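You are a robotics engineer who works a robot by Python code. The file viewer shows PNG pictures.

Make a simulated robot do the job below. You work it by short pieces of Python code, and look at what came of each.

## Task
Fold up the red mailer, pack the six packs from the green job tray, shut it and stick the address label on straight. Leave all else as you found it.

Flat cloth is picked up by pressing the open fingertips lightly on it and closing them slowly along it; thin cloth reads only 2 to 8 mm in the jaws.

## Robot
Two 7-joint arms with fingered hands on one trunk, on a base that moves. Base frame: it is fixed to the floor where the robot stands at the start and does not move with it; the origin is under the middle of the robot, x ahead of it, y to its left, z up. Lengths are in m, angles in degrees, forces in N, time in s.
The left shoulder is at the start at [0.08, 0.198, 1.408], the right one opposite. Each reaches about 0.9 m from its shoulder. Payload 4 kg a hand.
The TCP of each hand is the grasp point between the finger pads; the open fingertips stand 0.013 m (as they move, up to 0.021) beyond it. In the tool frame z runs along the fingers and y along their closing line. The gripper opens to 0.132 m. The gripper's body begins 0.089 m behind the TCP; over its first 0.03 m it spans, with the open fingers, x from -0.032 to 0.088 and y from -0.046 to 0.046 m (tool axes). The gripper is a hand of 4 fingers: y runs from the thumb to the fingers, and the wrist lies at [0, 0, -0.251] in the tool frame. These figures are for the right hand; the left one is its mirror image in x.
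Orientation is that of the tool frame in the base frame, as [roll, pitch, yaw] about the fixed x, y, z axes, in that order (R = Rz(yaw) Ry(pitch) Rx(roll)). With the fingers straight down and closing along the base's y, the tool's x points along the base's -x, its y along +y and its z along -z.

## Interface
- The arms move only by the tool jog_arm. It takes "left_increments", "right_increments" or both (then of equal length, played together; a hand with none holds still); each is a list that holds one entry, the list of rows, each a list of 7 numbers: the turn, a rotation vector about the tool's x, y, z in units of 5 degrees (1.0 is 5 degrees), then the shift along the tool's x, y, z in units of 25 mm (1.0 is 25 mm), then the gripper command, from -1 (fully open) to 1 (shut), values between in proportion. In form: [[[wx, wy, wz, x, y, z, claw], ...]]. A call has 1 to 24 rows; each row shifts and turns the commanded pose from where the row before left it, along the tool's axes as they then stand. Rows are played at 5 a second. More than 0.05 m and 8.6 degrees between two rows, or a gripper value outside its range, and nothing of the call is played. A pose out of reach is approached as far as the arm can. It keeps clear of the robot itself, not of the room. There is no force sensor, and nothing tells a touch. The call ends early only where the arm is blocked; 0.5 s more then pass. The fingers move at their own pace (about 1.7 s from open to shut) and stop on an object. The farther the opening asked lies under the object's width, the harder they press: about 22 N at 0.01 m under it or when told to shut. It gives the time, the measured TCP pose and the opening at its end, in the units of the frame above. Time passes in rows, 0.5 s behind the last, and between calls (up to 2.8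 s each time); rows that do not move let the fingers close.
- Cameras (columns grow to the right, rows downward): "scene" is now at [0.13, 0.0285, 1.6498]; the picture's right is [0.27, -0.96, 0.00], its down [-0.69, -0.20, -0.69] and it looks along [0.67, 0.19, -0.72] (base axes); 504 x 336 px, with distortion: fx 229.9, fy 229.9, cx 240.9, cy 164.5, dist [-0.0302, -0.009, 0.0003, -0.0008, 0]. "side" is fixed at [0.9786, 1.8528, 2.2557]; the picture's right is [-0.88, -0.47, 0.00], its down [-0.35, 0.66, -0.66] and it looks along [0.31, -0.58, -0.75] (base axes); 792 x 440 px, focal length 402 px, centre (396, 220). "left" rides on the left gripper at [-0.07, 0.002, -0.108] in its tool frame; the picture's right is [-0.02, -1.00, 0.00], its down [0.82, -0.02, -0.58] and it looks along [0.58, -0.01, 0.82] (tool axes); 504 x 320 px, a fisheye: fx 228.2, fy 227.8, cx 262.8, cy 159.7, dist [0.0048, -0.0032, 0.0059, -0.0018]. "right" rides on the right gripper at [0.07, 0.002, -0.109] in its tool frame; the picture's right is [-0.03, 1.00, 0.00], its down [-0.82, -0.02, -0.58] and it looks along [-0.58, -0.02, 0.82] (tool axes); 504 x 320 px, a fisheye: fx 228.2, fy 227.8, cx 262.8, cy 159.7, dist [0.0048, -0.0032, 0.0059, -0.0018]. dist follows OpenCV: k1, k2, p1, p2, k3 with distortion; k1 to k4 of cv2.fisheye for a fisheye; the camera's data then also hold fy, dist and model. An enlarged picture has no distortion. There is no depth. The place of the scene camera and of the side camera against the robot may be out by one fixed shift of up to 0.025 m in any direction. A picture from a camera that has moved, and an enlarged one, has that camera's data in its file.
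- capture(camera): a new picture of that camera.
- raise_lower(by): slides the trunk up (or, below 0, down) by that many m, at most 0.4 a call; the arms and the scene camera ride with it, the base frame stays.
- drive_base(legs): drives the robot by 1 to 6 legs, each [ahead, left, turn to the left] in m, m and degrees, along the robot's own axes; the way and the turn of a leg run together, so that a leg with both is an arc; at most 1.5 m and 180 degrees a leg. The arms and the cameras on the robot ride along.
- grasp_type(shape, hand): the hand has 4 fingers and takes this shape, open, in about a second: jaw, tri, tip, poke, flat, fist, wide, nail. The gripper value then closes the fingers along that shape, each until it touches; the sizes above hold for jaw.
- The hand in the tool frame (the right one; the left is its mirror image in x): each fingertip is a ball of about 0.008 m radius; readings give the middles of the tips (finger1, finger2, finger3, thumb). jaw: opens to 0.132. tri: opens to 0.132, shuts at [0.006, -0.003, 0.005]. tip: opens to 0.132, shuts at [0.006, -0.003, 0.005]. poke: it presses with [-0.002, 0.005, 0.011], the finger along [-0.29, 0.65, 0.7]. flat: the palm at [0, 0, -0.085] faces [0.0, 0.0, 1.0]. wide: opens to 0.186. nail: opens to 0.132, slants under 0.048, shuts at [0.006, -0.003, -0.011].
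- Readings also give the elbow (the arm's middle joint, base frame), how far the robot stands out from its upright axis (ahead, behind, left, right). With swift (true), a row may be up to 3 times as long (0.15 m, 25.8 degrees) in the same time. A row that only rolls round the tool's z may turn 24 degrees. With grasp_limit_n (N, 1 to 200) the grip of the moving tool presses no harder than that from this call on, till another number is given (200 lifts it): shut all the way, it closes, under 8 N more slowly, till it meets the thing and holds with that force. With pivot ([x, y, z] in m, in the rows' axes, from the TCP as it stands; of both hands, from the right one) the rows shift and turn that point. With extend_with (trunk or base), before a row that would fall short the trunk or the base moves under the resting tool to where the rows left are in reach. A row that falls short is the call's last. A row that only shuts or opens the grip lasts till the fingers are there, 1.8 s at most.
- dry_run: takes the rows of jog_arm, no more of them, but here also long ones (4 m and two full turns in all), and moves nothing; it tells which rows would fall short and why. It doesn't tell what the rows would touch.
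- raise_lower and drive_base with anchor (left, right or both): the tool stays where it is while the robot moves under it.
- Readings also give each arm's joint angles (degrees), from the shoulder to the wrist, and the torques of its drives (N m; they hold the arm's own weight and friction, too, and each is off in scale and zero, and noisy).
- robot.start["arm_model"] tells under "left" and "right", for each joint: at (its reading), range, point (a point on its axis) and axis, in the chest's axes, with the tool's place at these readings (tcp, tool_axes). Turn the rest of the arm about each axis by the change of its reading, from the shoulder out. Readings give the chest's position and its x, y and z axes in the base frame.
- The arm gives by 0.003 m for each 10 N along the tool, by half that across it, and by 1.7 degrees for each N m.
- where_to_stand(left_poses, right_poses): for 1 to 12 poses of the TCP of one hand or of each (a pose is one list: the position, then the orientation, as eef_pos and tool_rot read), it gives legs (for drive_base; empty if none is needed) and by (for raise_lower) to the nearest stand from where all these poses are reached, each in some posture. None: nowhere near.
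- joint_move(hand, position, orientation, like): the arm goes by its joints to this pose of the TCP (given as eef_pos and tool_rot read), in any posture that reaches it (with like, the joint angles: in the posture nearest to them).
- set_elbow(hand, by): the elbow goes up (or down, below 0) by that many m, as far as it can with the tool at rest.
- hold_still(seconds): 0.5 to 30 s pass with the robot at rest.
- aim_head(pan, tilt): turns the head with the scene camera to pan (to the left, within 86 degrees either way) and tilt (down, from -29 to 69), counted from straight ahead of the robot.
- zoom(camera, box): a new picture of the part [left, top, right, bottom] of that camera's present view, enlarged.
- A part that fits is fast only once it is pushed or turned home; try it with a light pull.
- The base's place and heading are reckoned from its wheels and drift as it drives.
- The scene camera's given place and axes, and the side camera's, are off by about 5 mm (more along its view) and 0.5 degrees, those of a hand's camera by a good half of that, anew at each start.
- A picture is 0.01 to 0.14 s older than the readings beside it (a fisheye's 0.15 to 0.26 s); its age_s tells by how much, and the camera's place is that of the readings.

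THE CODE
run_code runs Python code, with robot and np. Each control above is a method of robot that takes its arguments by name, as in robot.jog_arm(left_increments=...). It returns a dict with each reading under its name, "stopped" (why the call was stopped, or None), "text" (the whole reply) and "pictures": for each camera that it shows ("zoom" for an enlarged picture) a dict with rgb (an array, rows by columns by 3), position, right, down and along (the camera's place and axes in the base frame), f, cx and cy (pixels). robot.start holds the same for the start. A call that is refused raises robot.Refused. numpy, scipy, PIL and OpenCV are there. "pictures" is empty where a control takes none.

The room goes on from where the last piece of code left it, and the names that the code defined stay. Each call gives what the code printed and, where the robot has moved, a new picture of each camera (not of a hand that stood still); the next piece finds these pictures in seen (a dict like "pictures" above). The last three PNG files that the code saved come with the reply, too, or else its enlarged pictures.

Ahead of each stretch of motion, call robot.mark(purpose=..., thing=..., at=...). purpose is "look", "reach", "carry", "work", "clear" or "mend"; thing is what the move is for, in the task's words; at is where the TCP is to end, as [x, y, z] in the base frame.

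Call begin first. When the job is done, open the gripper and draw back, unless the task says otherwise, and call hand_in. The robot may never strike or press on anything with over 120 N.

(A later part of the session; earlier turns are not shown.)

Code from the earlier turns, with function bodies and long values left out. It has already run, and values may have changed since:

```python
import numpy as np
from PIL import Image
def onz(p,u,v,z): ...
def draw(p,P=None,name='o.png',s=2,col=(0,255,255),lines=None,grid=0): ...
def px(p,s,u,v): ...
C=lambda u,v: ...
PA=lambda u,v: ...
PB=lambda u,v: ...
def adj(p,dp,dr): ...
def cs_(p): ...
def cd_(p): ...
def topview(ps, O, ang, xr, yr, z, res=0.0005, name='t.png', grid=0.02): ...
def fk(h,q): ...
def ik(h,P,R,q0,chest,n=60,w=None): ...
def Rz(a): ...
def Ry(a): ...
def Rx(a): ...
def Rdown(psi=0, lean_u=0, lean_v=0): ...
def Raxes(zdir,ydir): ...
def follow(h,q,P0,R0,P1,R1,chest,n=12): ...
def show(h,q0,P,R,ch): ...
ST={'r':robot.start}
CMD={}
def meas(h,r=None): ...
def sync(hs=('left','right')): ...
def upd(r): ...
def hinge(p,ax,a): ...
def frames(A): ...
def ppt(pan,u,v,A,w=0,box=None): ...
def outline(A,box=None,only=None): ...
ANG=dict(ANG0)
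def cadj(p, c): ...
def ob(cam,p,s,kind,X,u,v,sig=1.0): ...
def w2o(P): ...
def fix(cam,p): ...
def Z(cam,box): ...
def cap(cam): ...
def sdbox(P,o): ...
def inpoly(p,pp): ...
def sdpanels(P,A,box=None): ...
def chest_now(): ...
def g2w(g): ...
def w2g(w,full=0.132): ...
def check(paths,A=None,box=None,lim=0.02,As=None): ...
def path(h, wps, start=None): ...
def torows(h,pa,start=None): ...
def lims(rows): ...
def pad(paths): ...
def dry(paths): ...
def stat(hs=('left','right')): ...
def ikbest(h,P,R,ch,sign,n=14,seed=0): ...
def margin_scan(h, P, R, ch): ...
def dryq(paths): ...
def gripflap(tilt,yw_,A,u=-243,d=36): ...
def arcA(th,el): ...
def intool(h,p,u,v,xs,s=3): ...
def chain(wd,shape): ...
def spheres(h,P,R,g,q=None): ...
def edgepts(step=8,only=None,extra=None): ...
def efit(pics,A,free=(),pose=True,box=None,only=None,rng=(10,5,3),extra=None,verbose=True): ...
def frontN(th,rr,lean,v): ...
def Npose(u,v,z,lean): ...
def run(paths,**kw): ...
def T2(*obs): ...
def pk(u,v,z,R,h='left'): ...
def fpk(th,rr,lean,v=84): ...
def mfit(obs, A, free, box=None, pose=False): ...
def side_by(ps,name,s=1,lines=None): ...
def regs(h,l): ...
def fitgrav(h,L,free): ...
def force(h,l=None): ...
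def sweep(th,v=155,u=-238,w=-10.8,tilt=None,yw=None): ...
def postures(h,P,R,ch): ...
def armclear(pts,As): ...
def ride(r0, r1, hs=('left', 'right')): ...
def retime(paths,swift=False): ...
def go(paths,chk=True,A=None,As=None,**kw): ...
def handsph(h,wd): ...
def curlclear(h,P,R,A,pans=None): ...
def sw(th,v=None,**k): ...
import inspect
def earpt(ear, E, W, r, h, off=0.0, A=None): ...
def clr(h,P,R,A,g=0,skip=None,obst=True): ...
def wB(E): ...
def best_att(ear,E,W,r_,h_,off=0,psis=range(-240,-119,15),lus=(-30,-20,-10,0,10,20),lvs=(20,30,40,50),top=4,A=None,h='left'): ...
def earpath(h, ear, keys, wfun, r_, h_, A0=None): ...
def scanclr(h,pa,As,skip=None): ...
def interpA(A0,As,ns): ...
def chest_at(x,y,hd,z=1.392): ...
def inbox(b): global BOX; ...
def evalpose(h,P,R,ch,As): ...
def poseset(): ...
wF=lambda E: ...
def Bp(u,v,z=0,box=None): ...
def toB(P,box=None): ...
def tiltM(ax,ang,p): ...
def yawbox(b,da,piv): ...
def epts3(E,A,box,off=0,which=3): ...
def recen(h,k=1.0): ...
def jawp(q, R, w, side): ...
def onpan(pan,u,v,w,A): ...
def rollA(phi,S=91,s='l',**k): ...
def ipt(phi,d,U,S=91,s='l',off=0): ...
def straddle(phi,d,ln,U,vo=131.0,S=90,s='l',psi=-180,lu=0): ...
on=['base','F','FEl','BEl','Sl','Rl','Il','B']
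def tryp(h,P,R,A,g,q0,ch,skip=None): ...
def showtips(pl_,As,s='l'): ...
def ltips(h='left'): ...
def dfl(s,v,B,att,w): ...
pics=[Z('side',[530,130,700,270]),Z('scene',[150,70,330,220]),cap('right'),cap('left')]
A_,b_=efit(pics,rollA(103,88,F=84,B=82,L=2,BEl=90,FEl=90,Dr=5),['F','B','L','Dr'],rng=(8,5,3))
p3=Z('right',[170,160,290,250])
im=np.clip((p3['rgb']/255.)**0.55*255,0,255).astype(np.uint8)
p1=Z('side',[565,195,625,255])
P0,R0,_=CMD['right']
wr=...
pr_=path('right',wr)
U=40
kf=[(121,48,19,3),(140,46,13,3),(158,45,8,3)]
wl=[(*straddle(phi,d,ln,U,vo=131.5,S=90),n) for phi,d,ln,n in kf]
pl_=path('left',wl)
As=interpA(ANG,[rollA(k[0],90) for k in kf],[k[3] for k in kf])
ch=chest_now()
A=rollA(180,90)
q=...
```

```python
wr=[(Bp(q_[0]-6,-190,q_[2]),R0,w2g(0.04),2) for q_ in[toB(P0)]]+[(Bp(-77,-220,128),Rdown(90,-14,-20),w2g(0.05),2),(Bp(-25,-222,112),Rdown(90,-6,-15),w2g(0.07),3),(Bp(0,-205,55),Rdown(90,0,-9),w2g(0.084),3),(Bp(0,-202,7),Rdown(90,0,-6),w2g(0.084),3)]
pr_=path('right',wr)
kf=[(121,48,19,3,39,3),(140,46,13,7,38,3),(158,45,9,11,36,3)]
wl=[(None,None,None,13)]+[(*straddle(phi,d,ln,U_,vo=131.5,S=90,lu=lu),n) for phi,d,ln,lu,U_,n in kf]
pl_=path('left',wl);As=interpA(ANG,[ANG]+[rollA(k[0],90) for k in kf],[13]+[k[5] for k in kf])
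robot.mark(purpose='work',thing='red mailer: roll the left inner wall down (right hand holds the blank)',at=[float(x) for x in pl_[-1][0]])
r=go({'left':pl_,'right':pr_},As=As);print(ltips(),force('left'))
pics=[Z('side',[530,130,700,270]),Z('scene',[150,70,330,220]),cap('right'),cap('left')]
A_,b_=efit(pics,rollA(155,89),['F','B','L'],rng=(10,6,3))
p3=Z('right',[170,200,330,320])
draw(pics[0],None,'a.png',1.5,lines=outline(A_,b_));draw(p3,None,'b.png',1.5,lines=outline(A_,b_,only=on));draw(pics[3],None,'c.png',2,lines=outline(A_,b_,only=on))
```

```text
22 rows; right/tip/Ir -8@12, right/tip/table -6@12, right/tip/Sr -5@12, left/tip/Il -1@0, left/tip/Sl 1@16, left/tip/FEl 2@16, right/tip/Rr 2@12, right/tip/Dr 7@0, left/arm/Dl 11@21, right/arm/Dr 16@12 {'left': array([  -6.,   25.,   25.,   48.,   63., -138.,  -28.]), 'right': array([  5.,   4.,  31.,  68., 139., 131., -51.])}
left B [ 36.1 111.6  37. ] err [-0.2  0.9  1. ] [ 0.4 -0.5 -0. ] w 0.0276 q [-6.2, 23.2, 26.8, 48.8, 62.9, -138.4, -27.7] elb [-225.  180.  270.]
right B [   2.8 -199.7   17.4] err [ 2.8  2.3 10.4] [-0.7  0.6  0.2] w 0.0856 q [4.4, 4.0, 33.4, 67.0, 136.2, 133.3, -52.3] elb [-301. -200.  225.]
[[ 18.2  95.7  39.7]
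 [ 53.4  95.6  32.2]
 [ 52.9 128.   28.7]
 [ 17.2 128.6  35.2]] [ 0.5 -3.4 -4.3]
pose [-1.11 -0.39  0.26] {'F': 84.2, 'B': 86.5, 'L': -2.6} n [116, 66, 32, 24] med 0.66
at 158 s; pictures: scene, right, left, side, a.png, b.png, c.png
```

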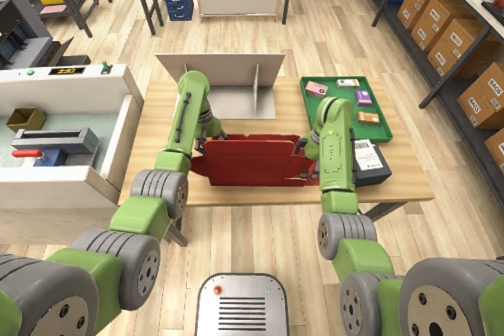

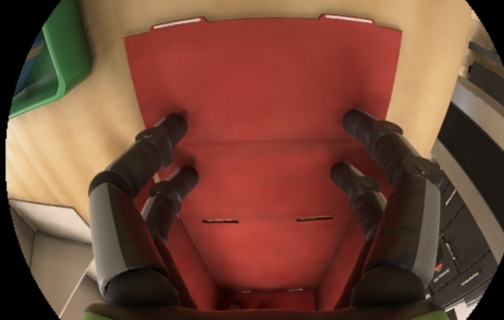

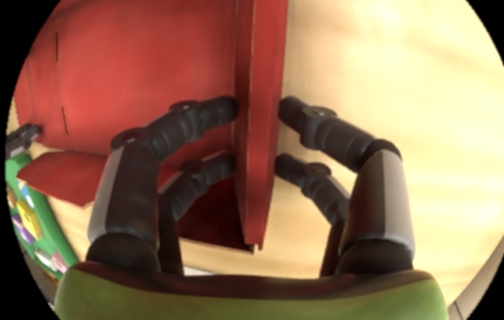

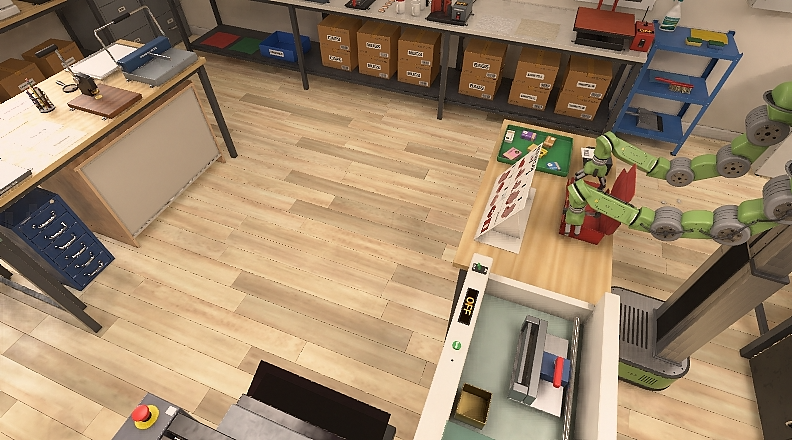

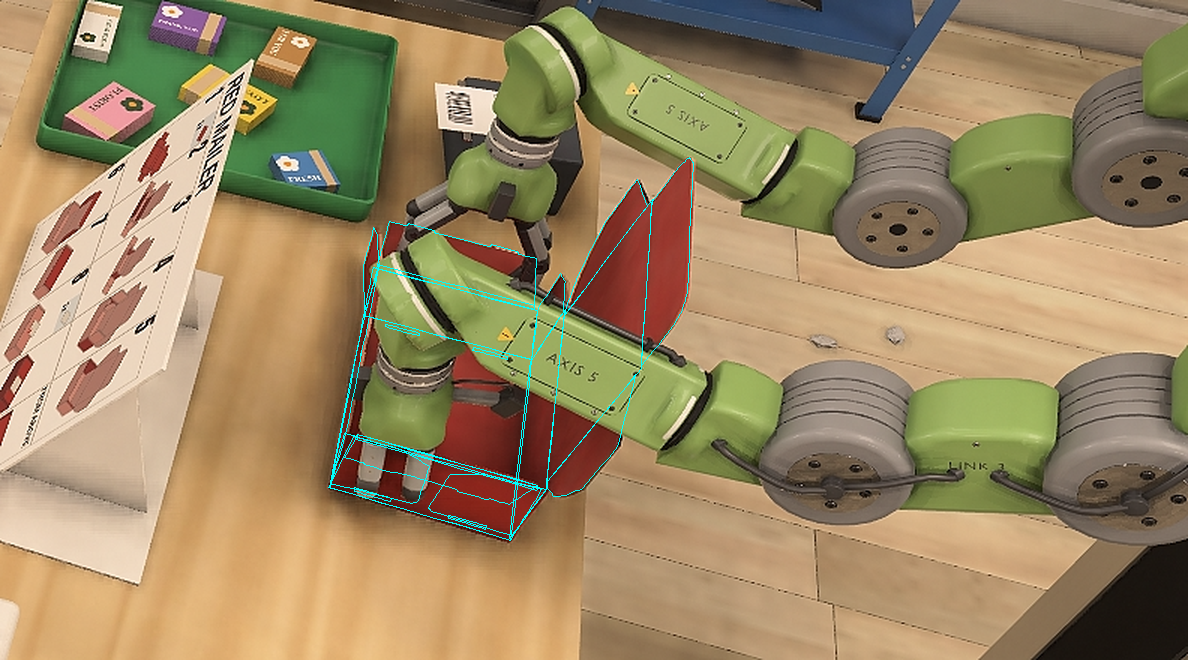

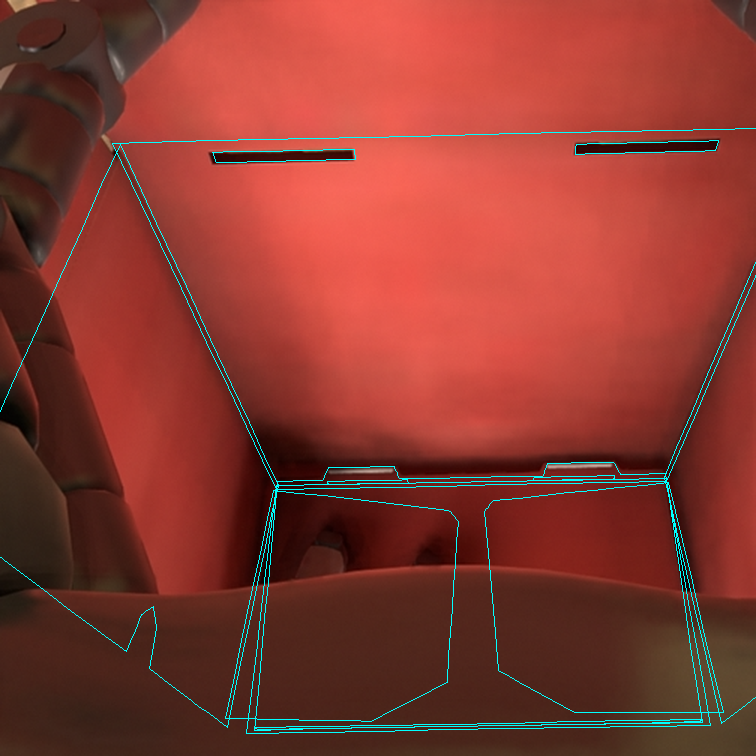

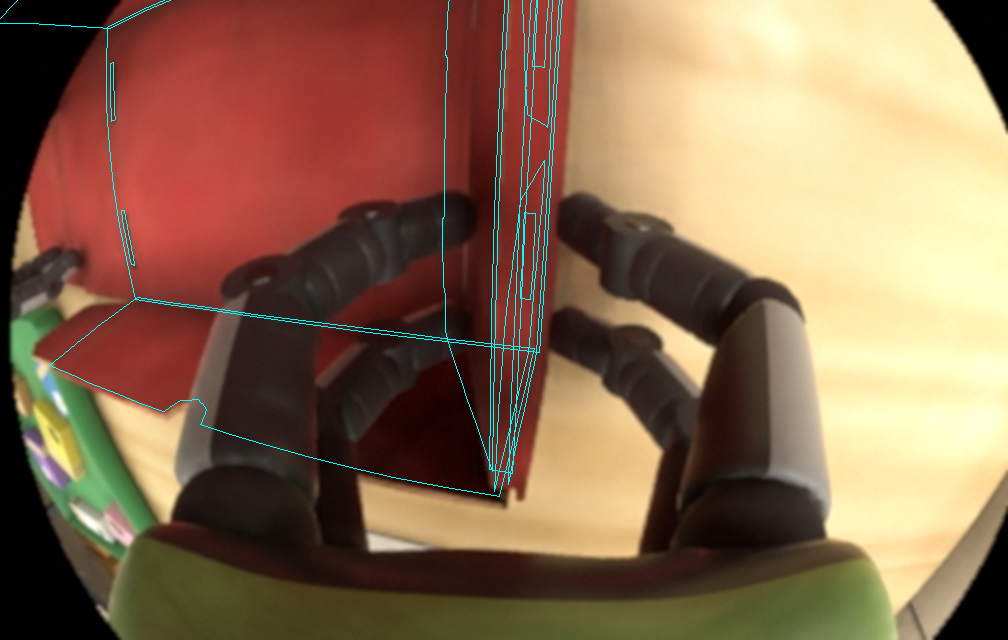

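```python
BOX=b_;ANG.update(rollA(163,90,F=84,B=86.5,L=-2.5));recen('left')
Rl=Rdown(-180,14,5)
pl_=path('left',[(Bp(36,116.5,36),Rl,w2g(0.012),3),(None,None,1.0,2),(Bp(35,116.5,31),Rl,1.0,3)])
robot.mark(purpose='work',thing='red mailer: press the left inner wall home',at=[float(x) for x in pl_[-1][0]])
r=go({'left':pl_},chk=False);print(ltips(),force('left'));print(r['text'][:300])
A=rollA(180,90)
p3=Z('right',[205,265,325,320]);p4=Z('left',[200,120,330,280]);p1=Z('side',[565,195,625,255])
draw(p3,None,'a.png',2);draw(p4,None,'b.png',1.5);draw(p1,None,'c.png',1.5,lines=outline(A,BOX,only=on))
```

```text
left B [ 37.2 117.5  35.8] err [2.2 1.  4.8] [ 0.4 -0.6  0.3] w 0.0179 q [-7.4, 27.5, 24.5, 44.2, 60.1, -139.4, -26.6] elb [-211.  178.  280.]
[[ 19.6 110.   38.6]
 [ 54.5 108.5  31.8]
 [ 53.5 127.6  28.8]
 [ 18.5 127.5  37.7]] [  2.6  -4.4 -15.9]
time: 160.8
left_eef_pos: [0.8234, 0.5439, 0.9179]
left_tool_rot: [175.4, 13.4, 5.6]
left_gripper_width: 0.0179
left_shape: jaw
left_fingertips: [[-0.0178, 0.0073, 0.002], [0.0177, 0.0091, 0.0007], [0.0176, -0.0102, 0.0022], [-0.0185, -0.0103, 0.0017]]
left_joint angles: [-7.4, 27.5, 24.5, 44.2, 60.
at 161 s; pictures: scene, left, side, a.png, b.png, c.png
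```

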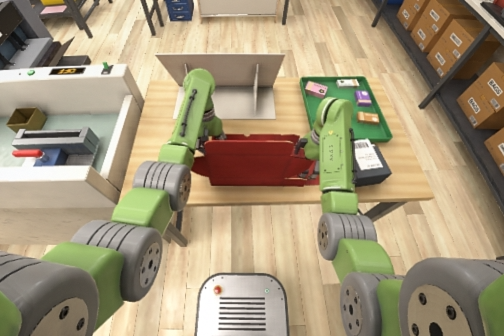

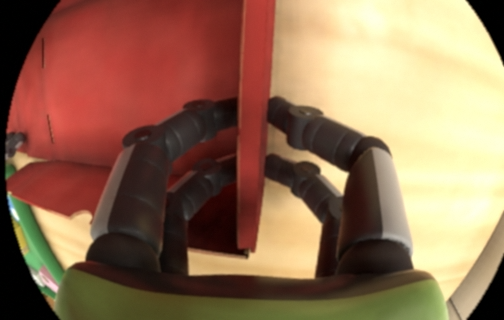

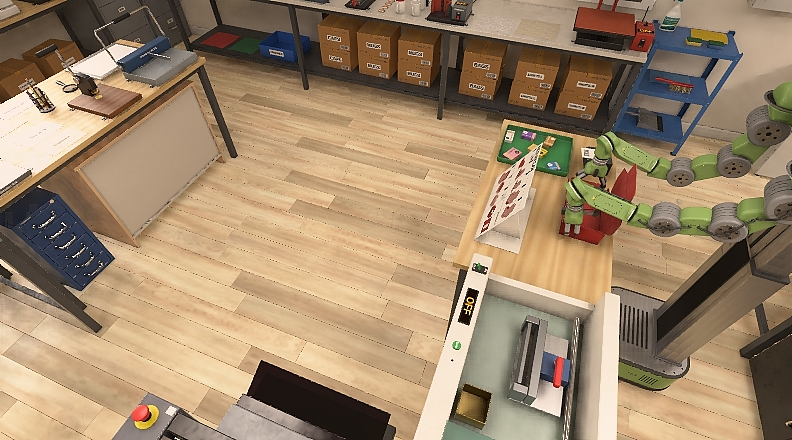

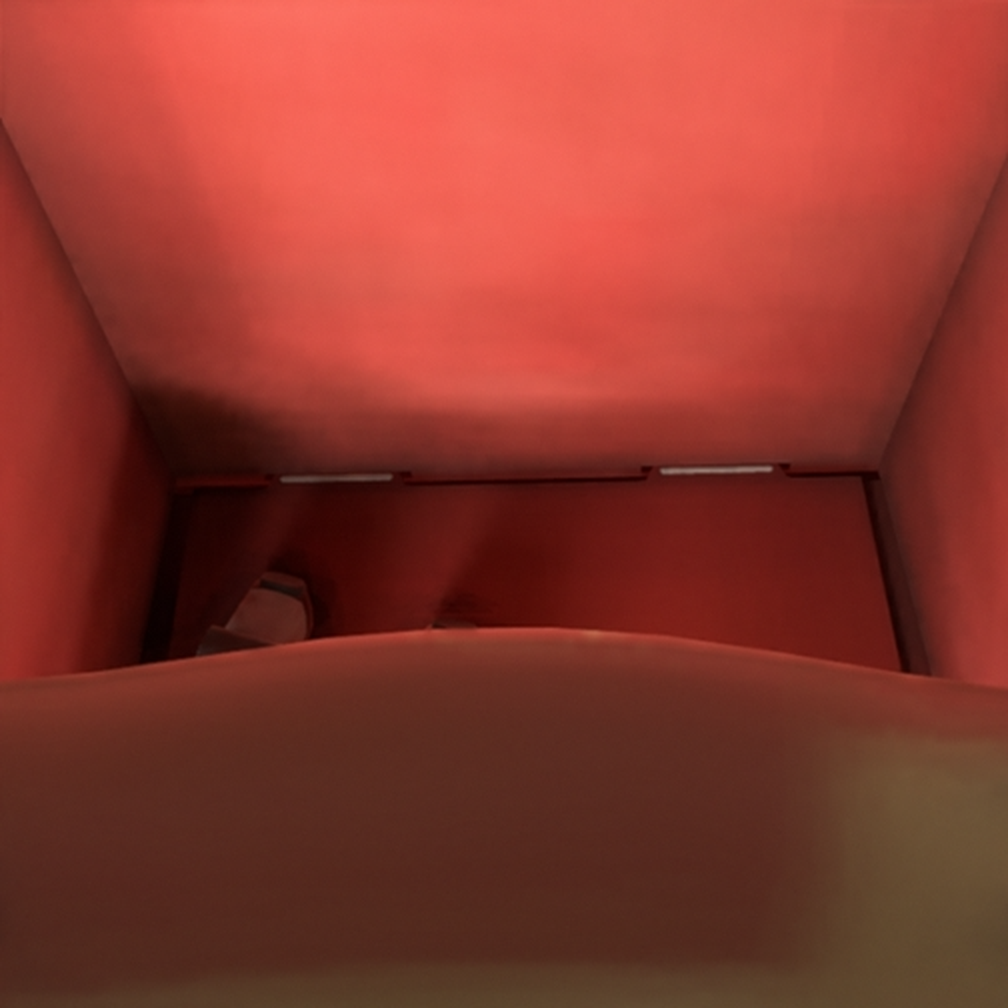

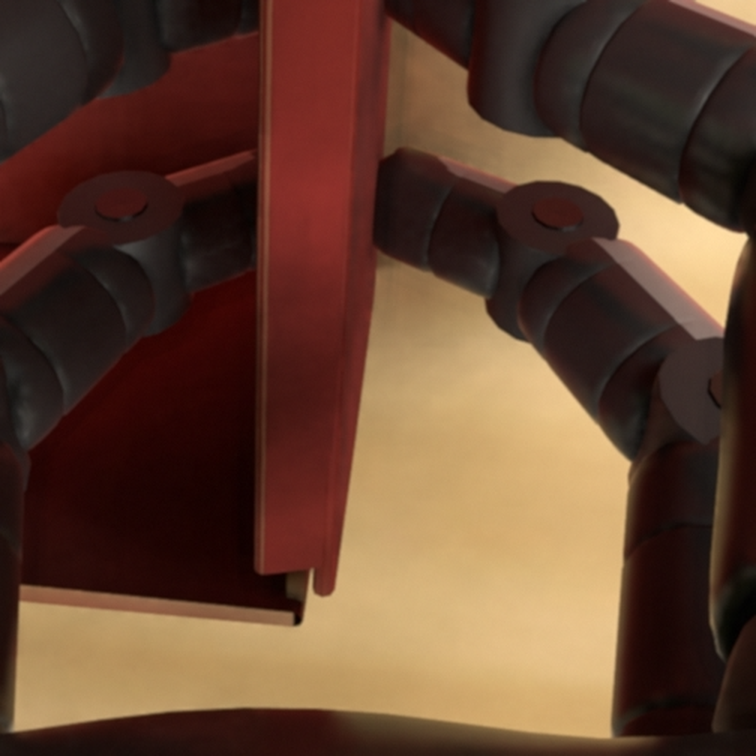

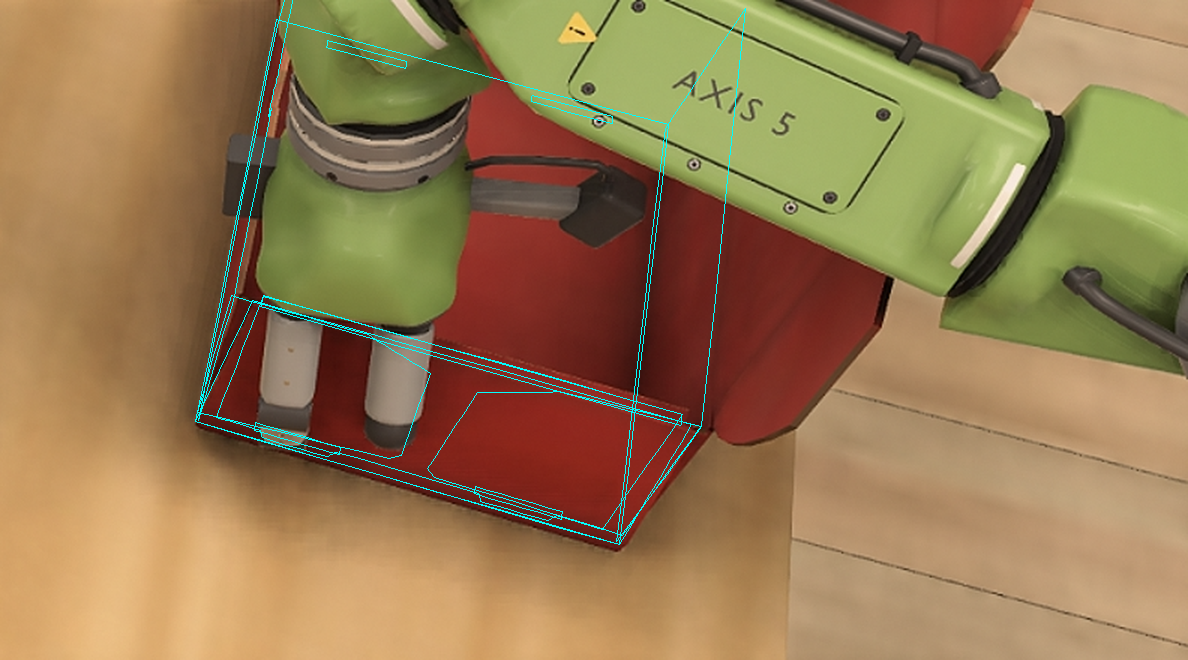

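```python
def bright(p,name,s=1.5,gam=0.55,lines=None):
    q=dict(p);q['rgb']=np.clip((p['rgb']/255.)**gam*255,0,255).astype(np.uint8);return draw(q,None,name,s,lines=lines)
p3=Z('right',[275,280,315,300]);p4=Z('right',[222,282,262,302])
bright(p3,'a.png',2);bright(p4,'b.png',2)
bright(p3,'c.png',2,lines=outline(rollA(180,90,R1l=45,R2l=135),BOX,only=['base','Il','BEl']))
print(np.round(toB(p3['position'])))
```

```text
[  -0. -281.  115.]
at 161 s; pictures: a.png, b.png, c.png
```

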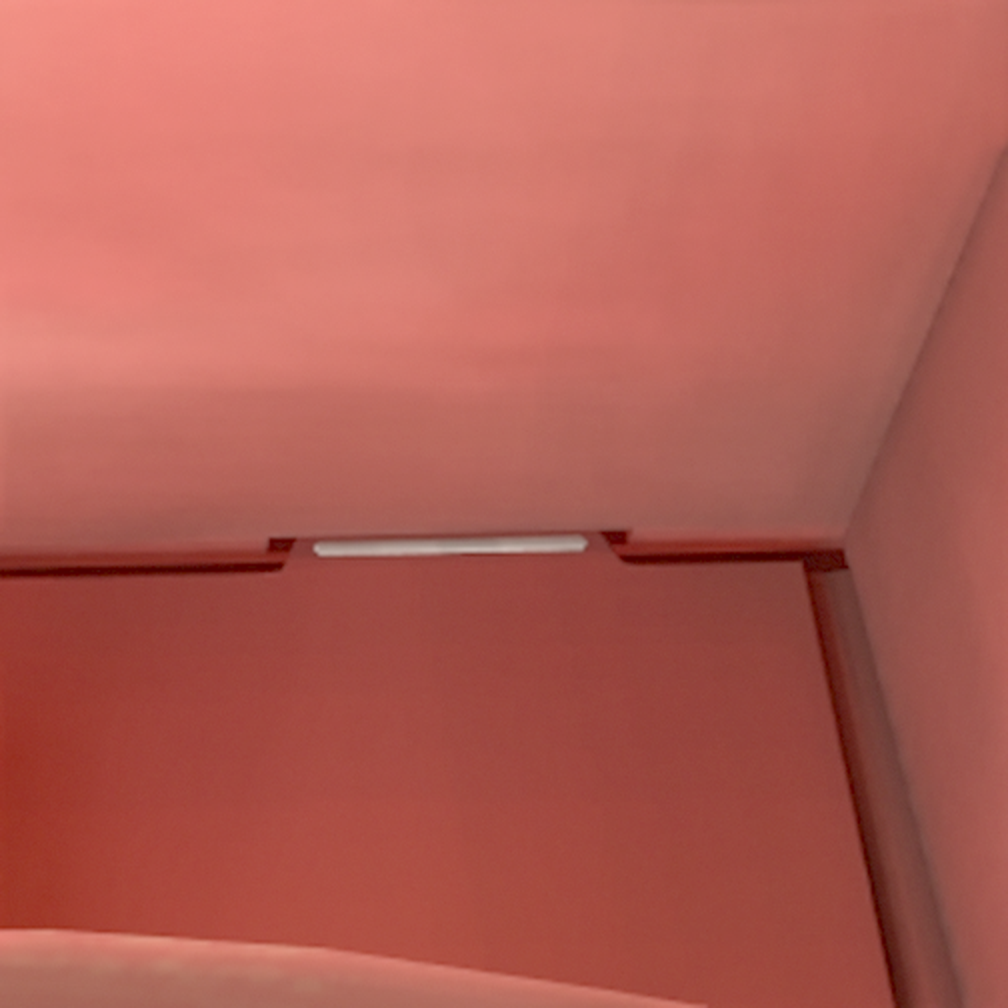

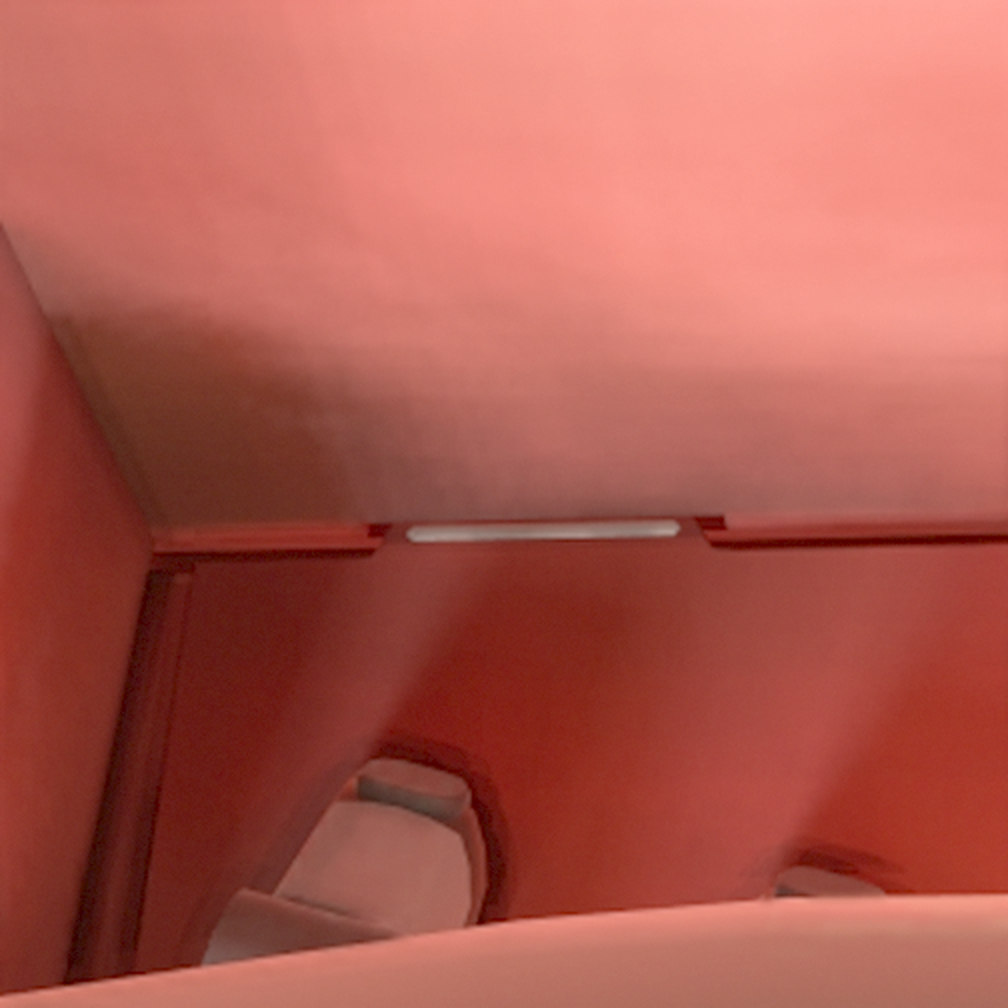

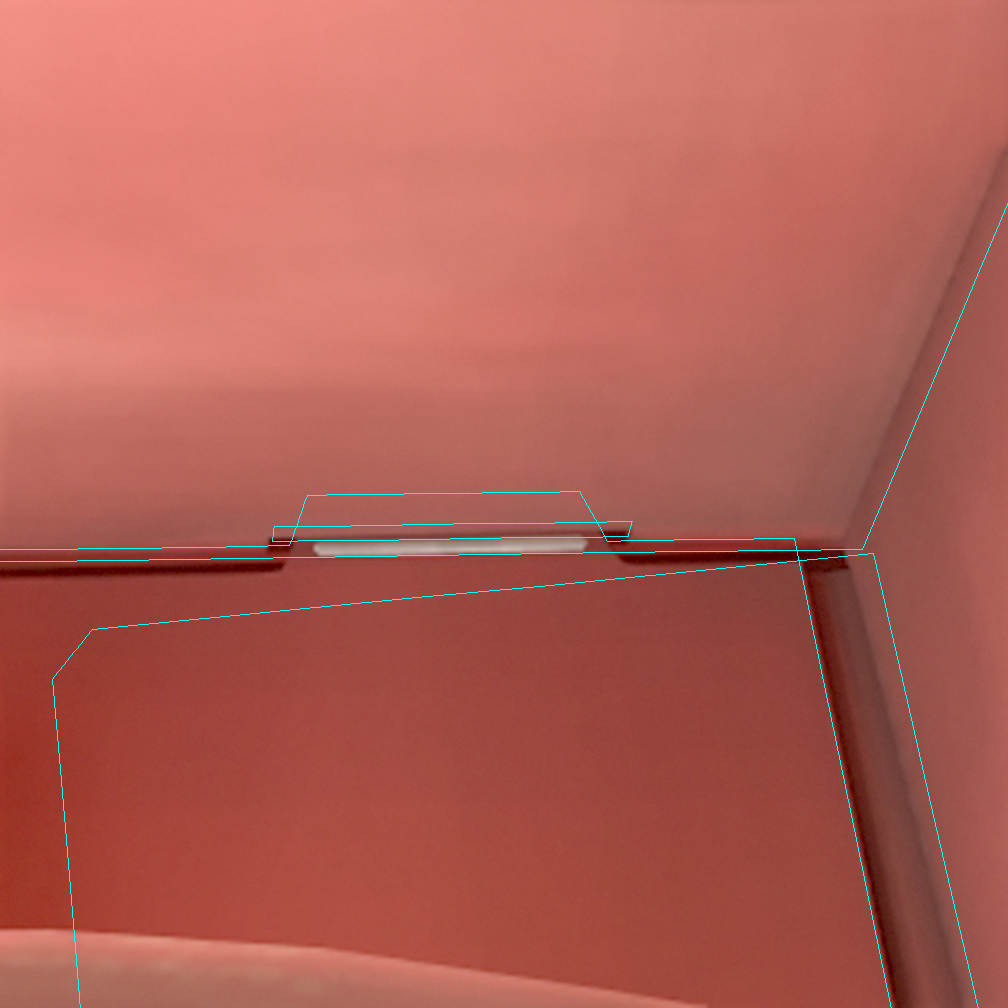

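```python
p5=Z('right',[315,2,385,42]);bright(p5,'a.png',2,0.8)
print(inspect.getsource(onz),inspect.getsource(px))
draw(p5,None,'b.png',2,lines=outline(ANG,BOX,only=['Ir']))
```

```text
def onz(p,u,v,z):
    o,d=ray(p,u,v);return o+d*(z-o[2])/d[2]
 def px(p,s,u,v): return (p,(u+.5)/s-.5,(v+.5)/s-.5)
at 161 s; pictures: a.png, b.png
```

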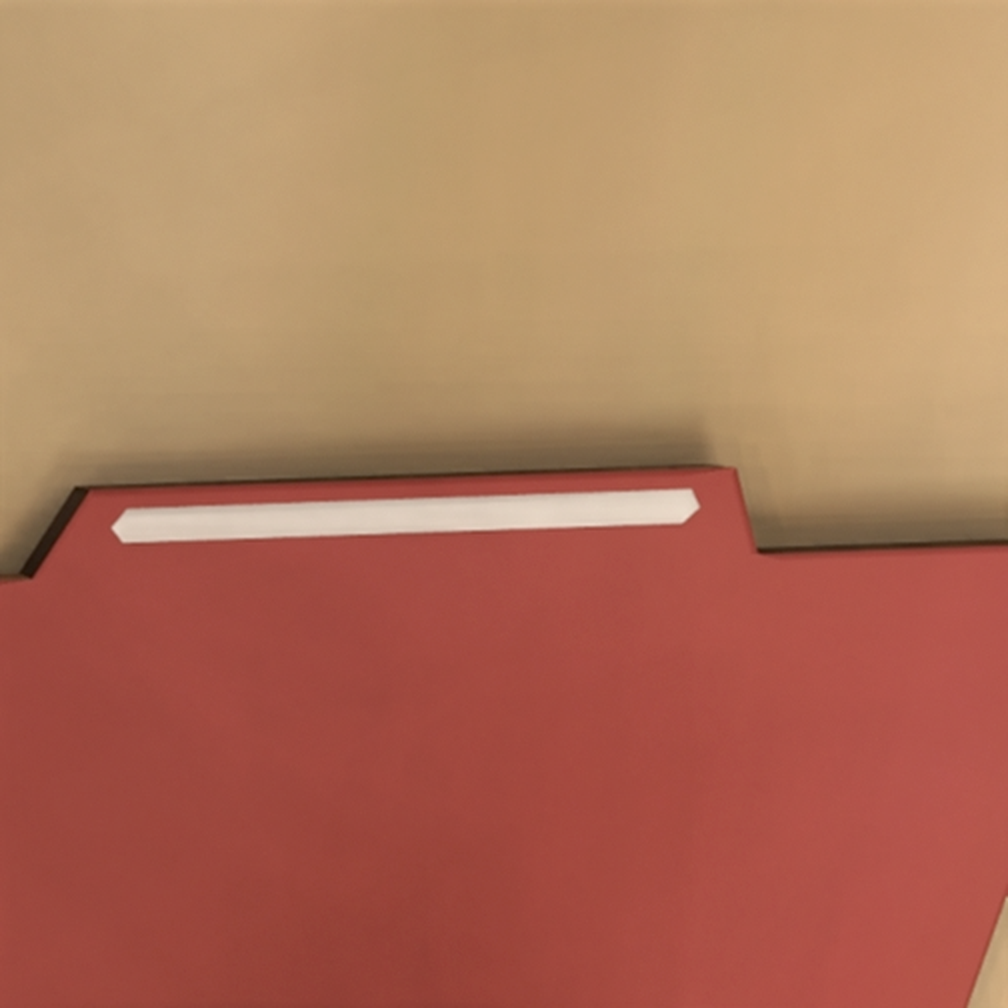

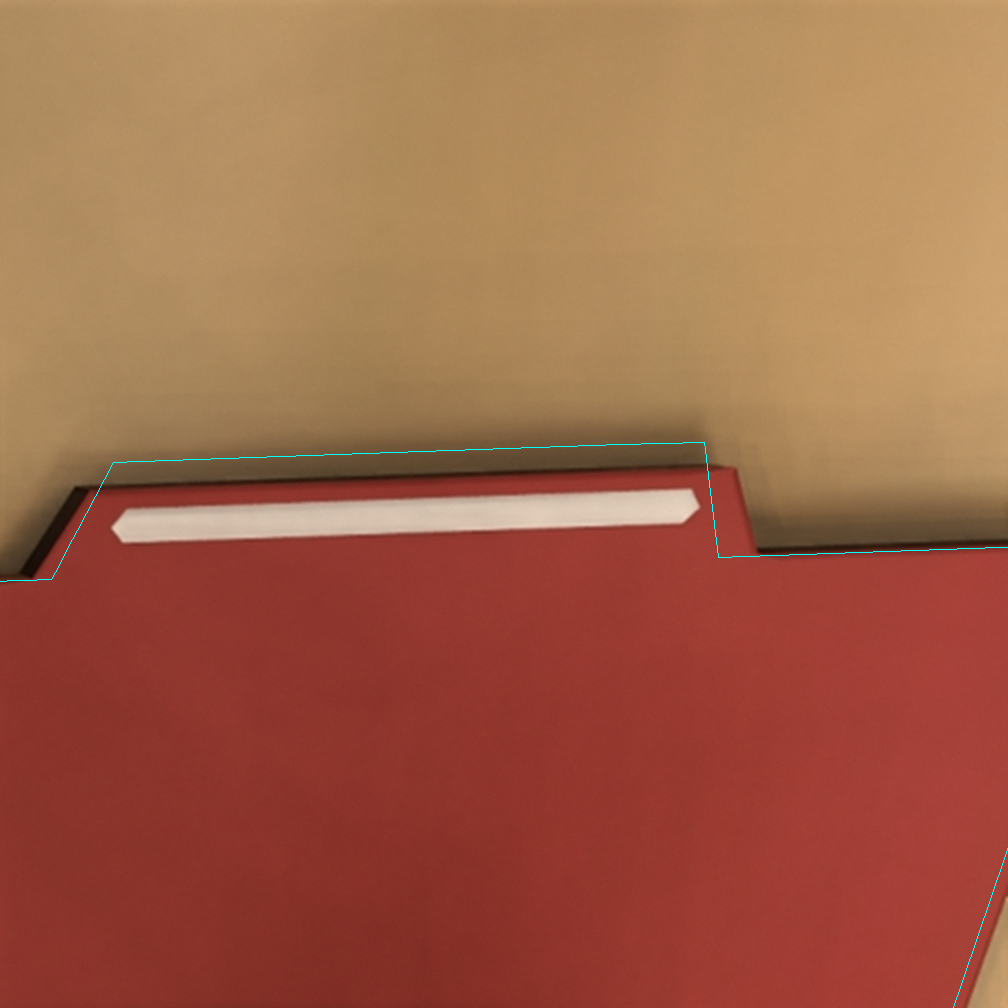

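```python
pl_=path('left',[(Bp(33.5,116,20),Rdown(-180,14,3),1.0,4)])
r=go({'left':pl_},chk=False);print(ltips(),force('left'))
p3=Z('right',[275,280,315,300]);p4=Z('right',[222,282,262,302]);p5=Z('left',[200,120,330,280])
bright(p3,'a.png',1.5);bright(p4,'b.png',1.5);draw(p5,None,'c.png',1.5)
```

```text
left B [ 36.1 116.5  33. ] err [ 2.6  0.5 13. ] [ 0.2 -1.1  0.4] w 0.0183 q [-8.2, 28.1, 23.6, 44.1, 57.8, -138.6, -26.9] elb [-207.  174.  281.]
[[ 19.3 108.3  36.6]
 [ 54.  108.   28.5]
 [ 52.3 127.6  27.6]
 [ 17.5 126.6  35. ]] [  1.   -4.5 -33.8]
at 162 s; pictures: scene, side, a.png, b.png, c.png
```

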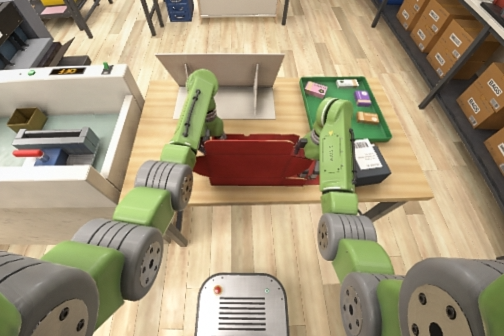

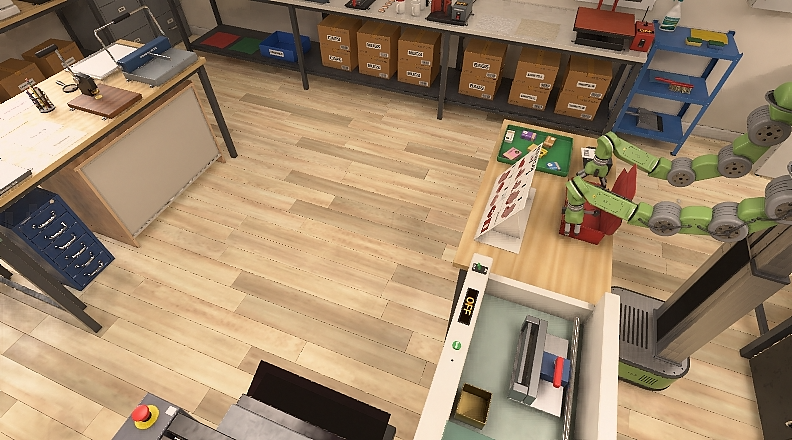

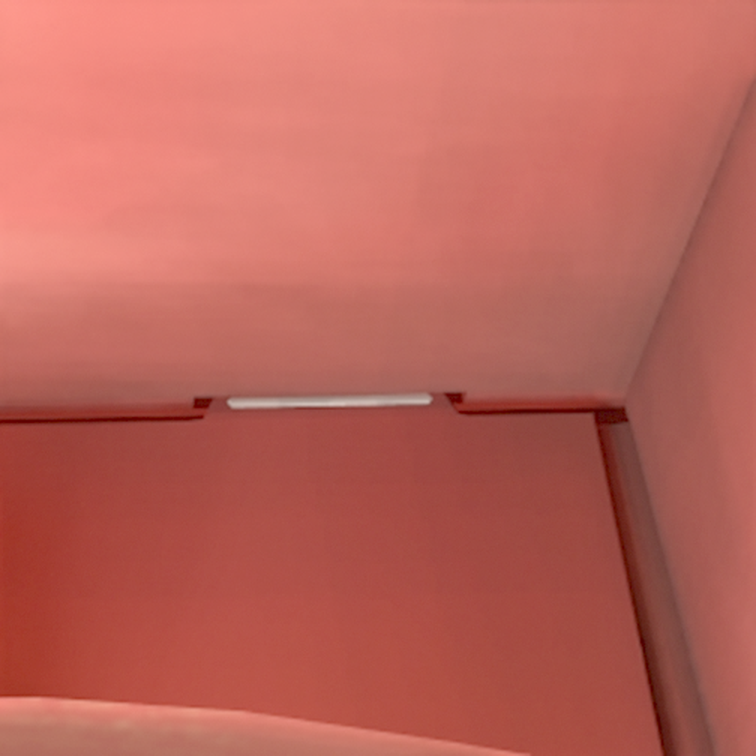

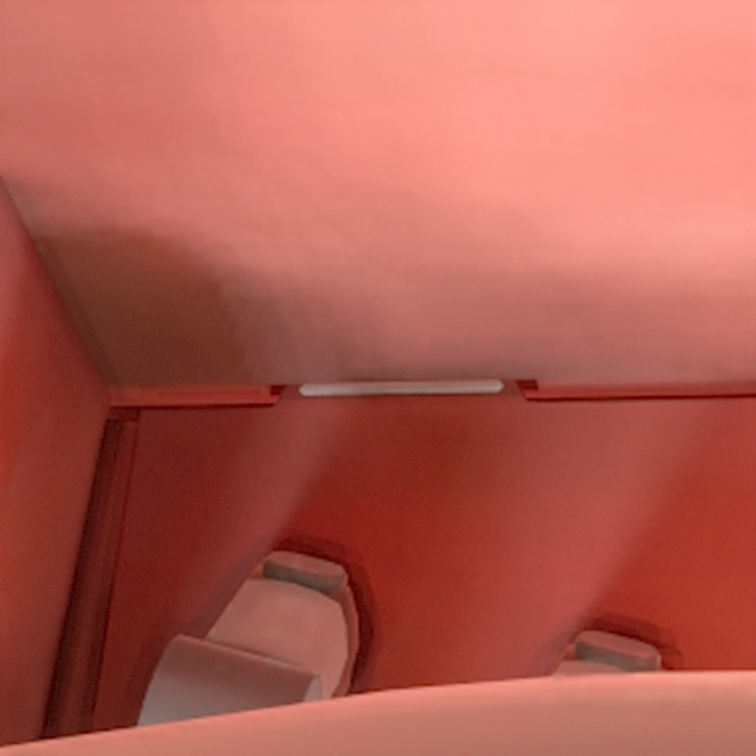

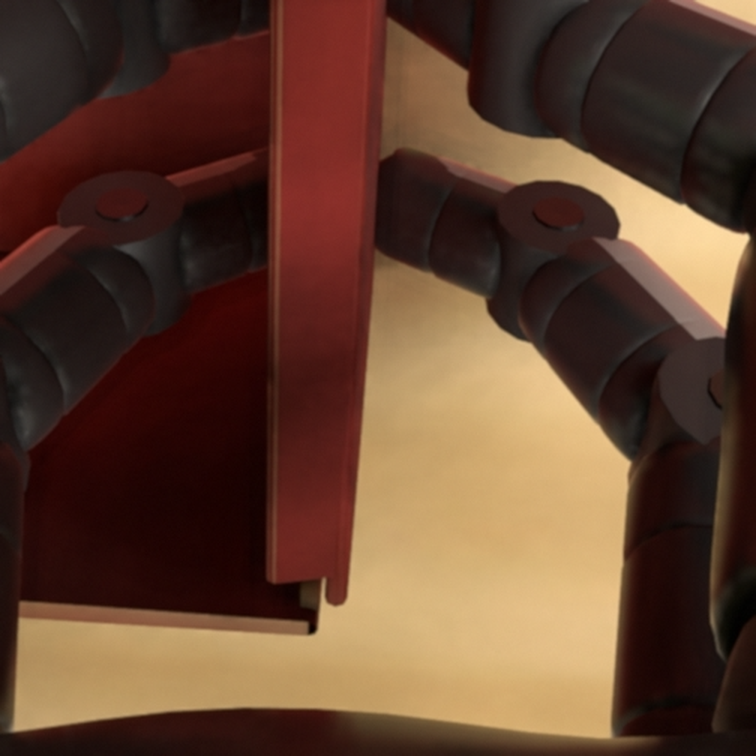

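```python
pl_=path('left',[(Bp(32,116,12),Rdown(-180,14,-0.5),1.0,4)])
r=go({'left':pl_},chk=False);print(ltips(),force('left'))
p3=Z('right',[275,280,315,300]);p4=Z('right',[222,282,262,302]);p5=Z('scene',[160,100,260,200])
bright(p3,'a.png',1.5);bright(p4,'b.png',1.5);draw(p5,None,'c.png',1.5)
```

```text
left B [ 37.3 116.7  31.4] err [ 5.3  0.7 19.4] [ 0.3 -1.5  0.2] w 0.0193 q [-9.9, 29.3, 22.4, 43.6, 54.1, -138.1, -26.7] elb [-208.  165.  286.]
[[ 20.  108.5  34.9]
 [ 54.3 108.9  27.2]
 [ 53.7 127.8  26.8]
 [ 18.9 126.9  33.9]] [  5.2  -5.7 -49.3]
at 163 s; pictures: scene, left, side, a.png, b.png, c.png
```

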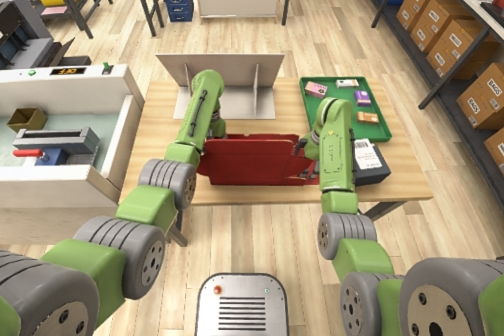

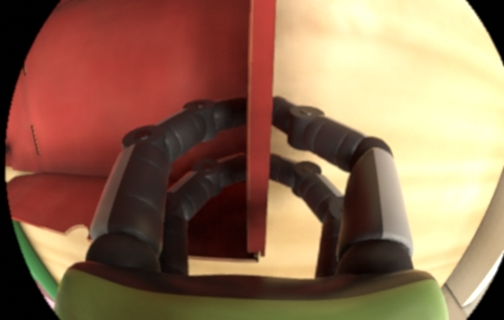

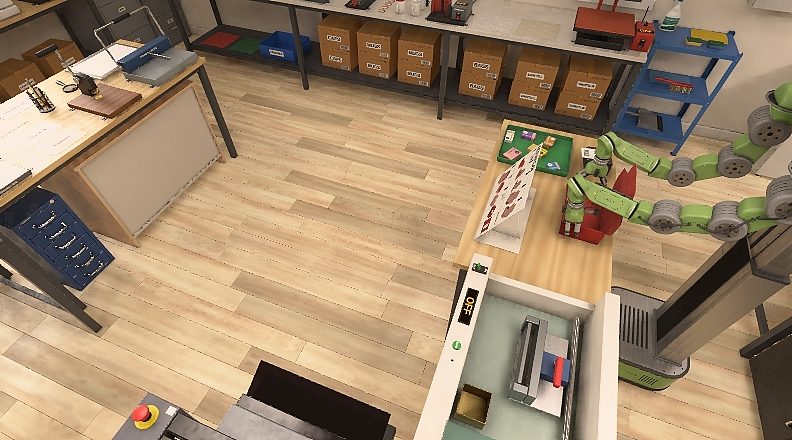

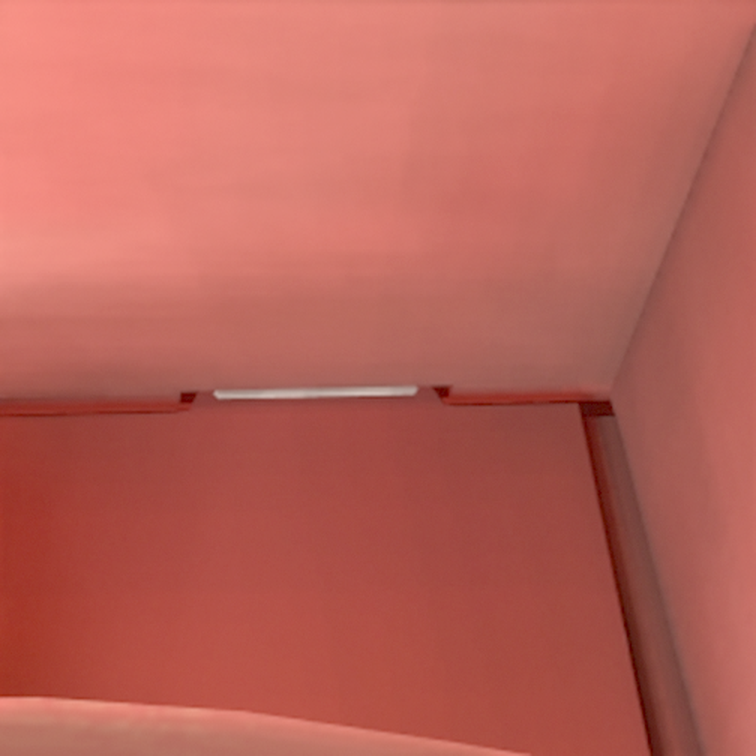

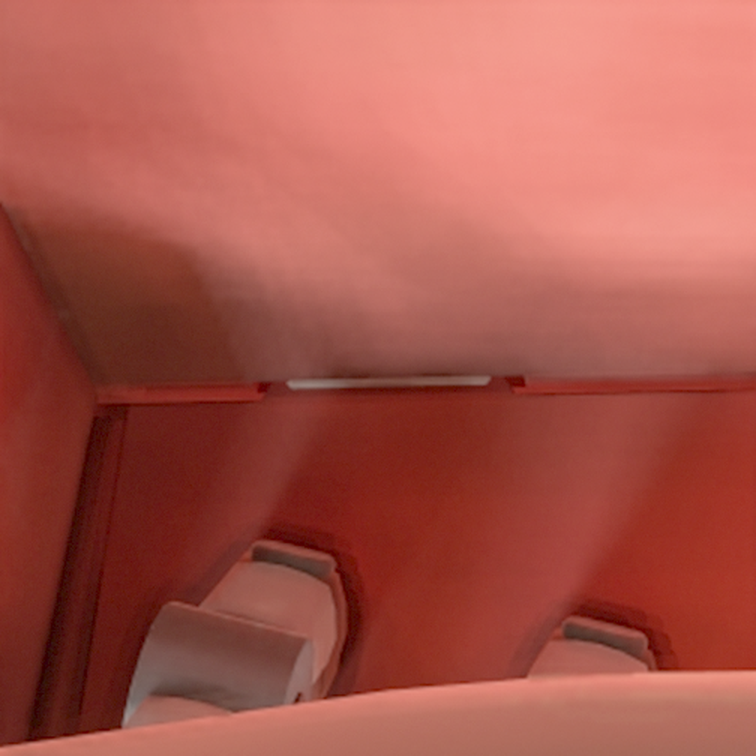

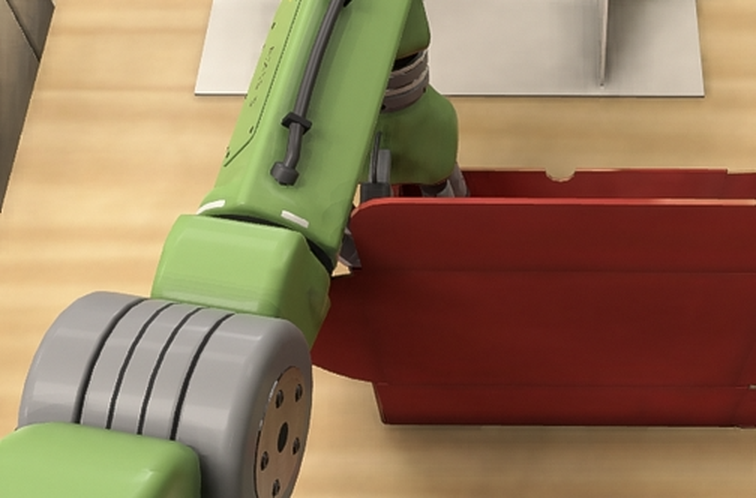

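```python
pl_=path('left',[(Bp(35,116,29),Rdown(-180,14,0),1.0,2),(None,None,w2g(0.014),1),(Bp(35,116.5,34),Rdown(-180,14,19),w2g(0.014),3),(None,None,1.0,1),(Bp(34.5,116.5,27),Rdown(-180,14,16),1.0,1),(Bp(34,116,22),Rdown(-180,14,1),1.0,4)])
r=go({'left':pl_},chk=False);print(ltips(),force('left'))
p3=Z('right',[275,280,315,300]);p4=Z('right',[222,282,262,302]);p5=Z('left',[200,120,330,280])
bright(p3,'a.png',1.5);bright(p4,'b.png',1.5);draw(p5,None,'c.png',1.5)
```

```text
left B [ 36.6 117.3  33. ] err [ 2.6  1.3 11. ] [ 0.5 -0.8  0.1] w 0.0179 q [-9.3, 28.3, 24.7, 42.1, 55.8, -138.5, -26.9] elb [-209.  170.  284.]
[[ 18.3 109.1  36.3]
 [ 53.5 109.2  28. ]
 [ 53.4 128.2  26.4]
 [ 18.1 128.   34. ]] [  7.7  -5.7 -29.8]
at 167 s; pictures: scene, side, a.png, b.png, c.png
```

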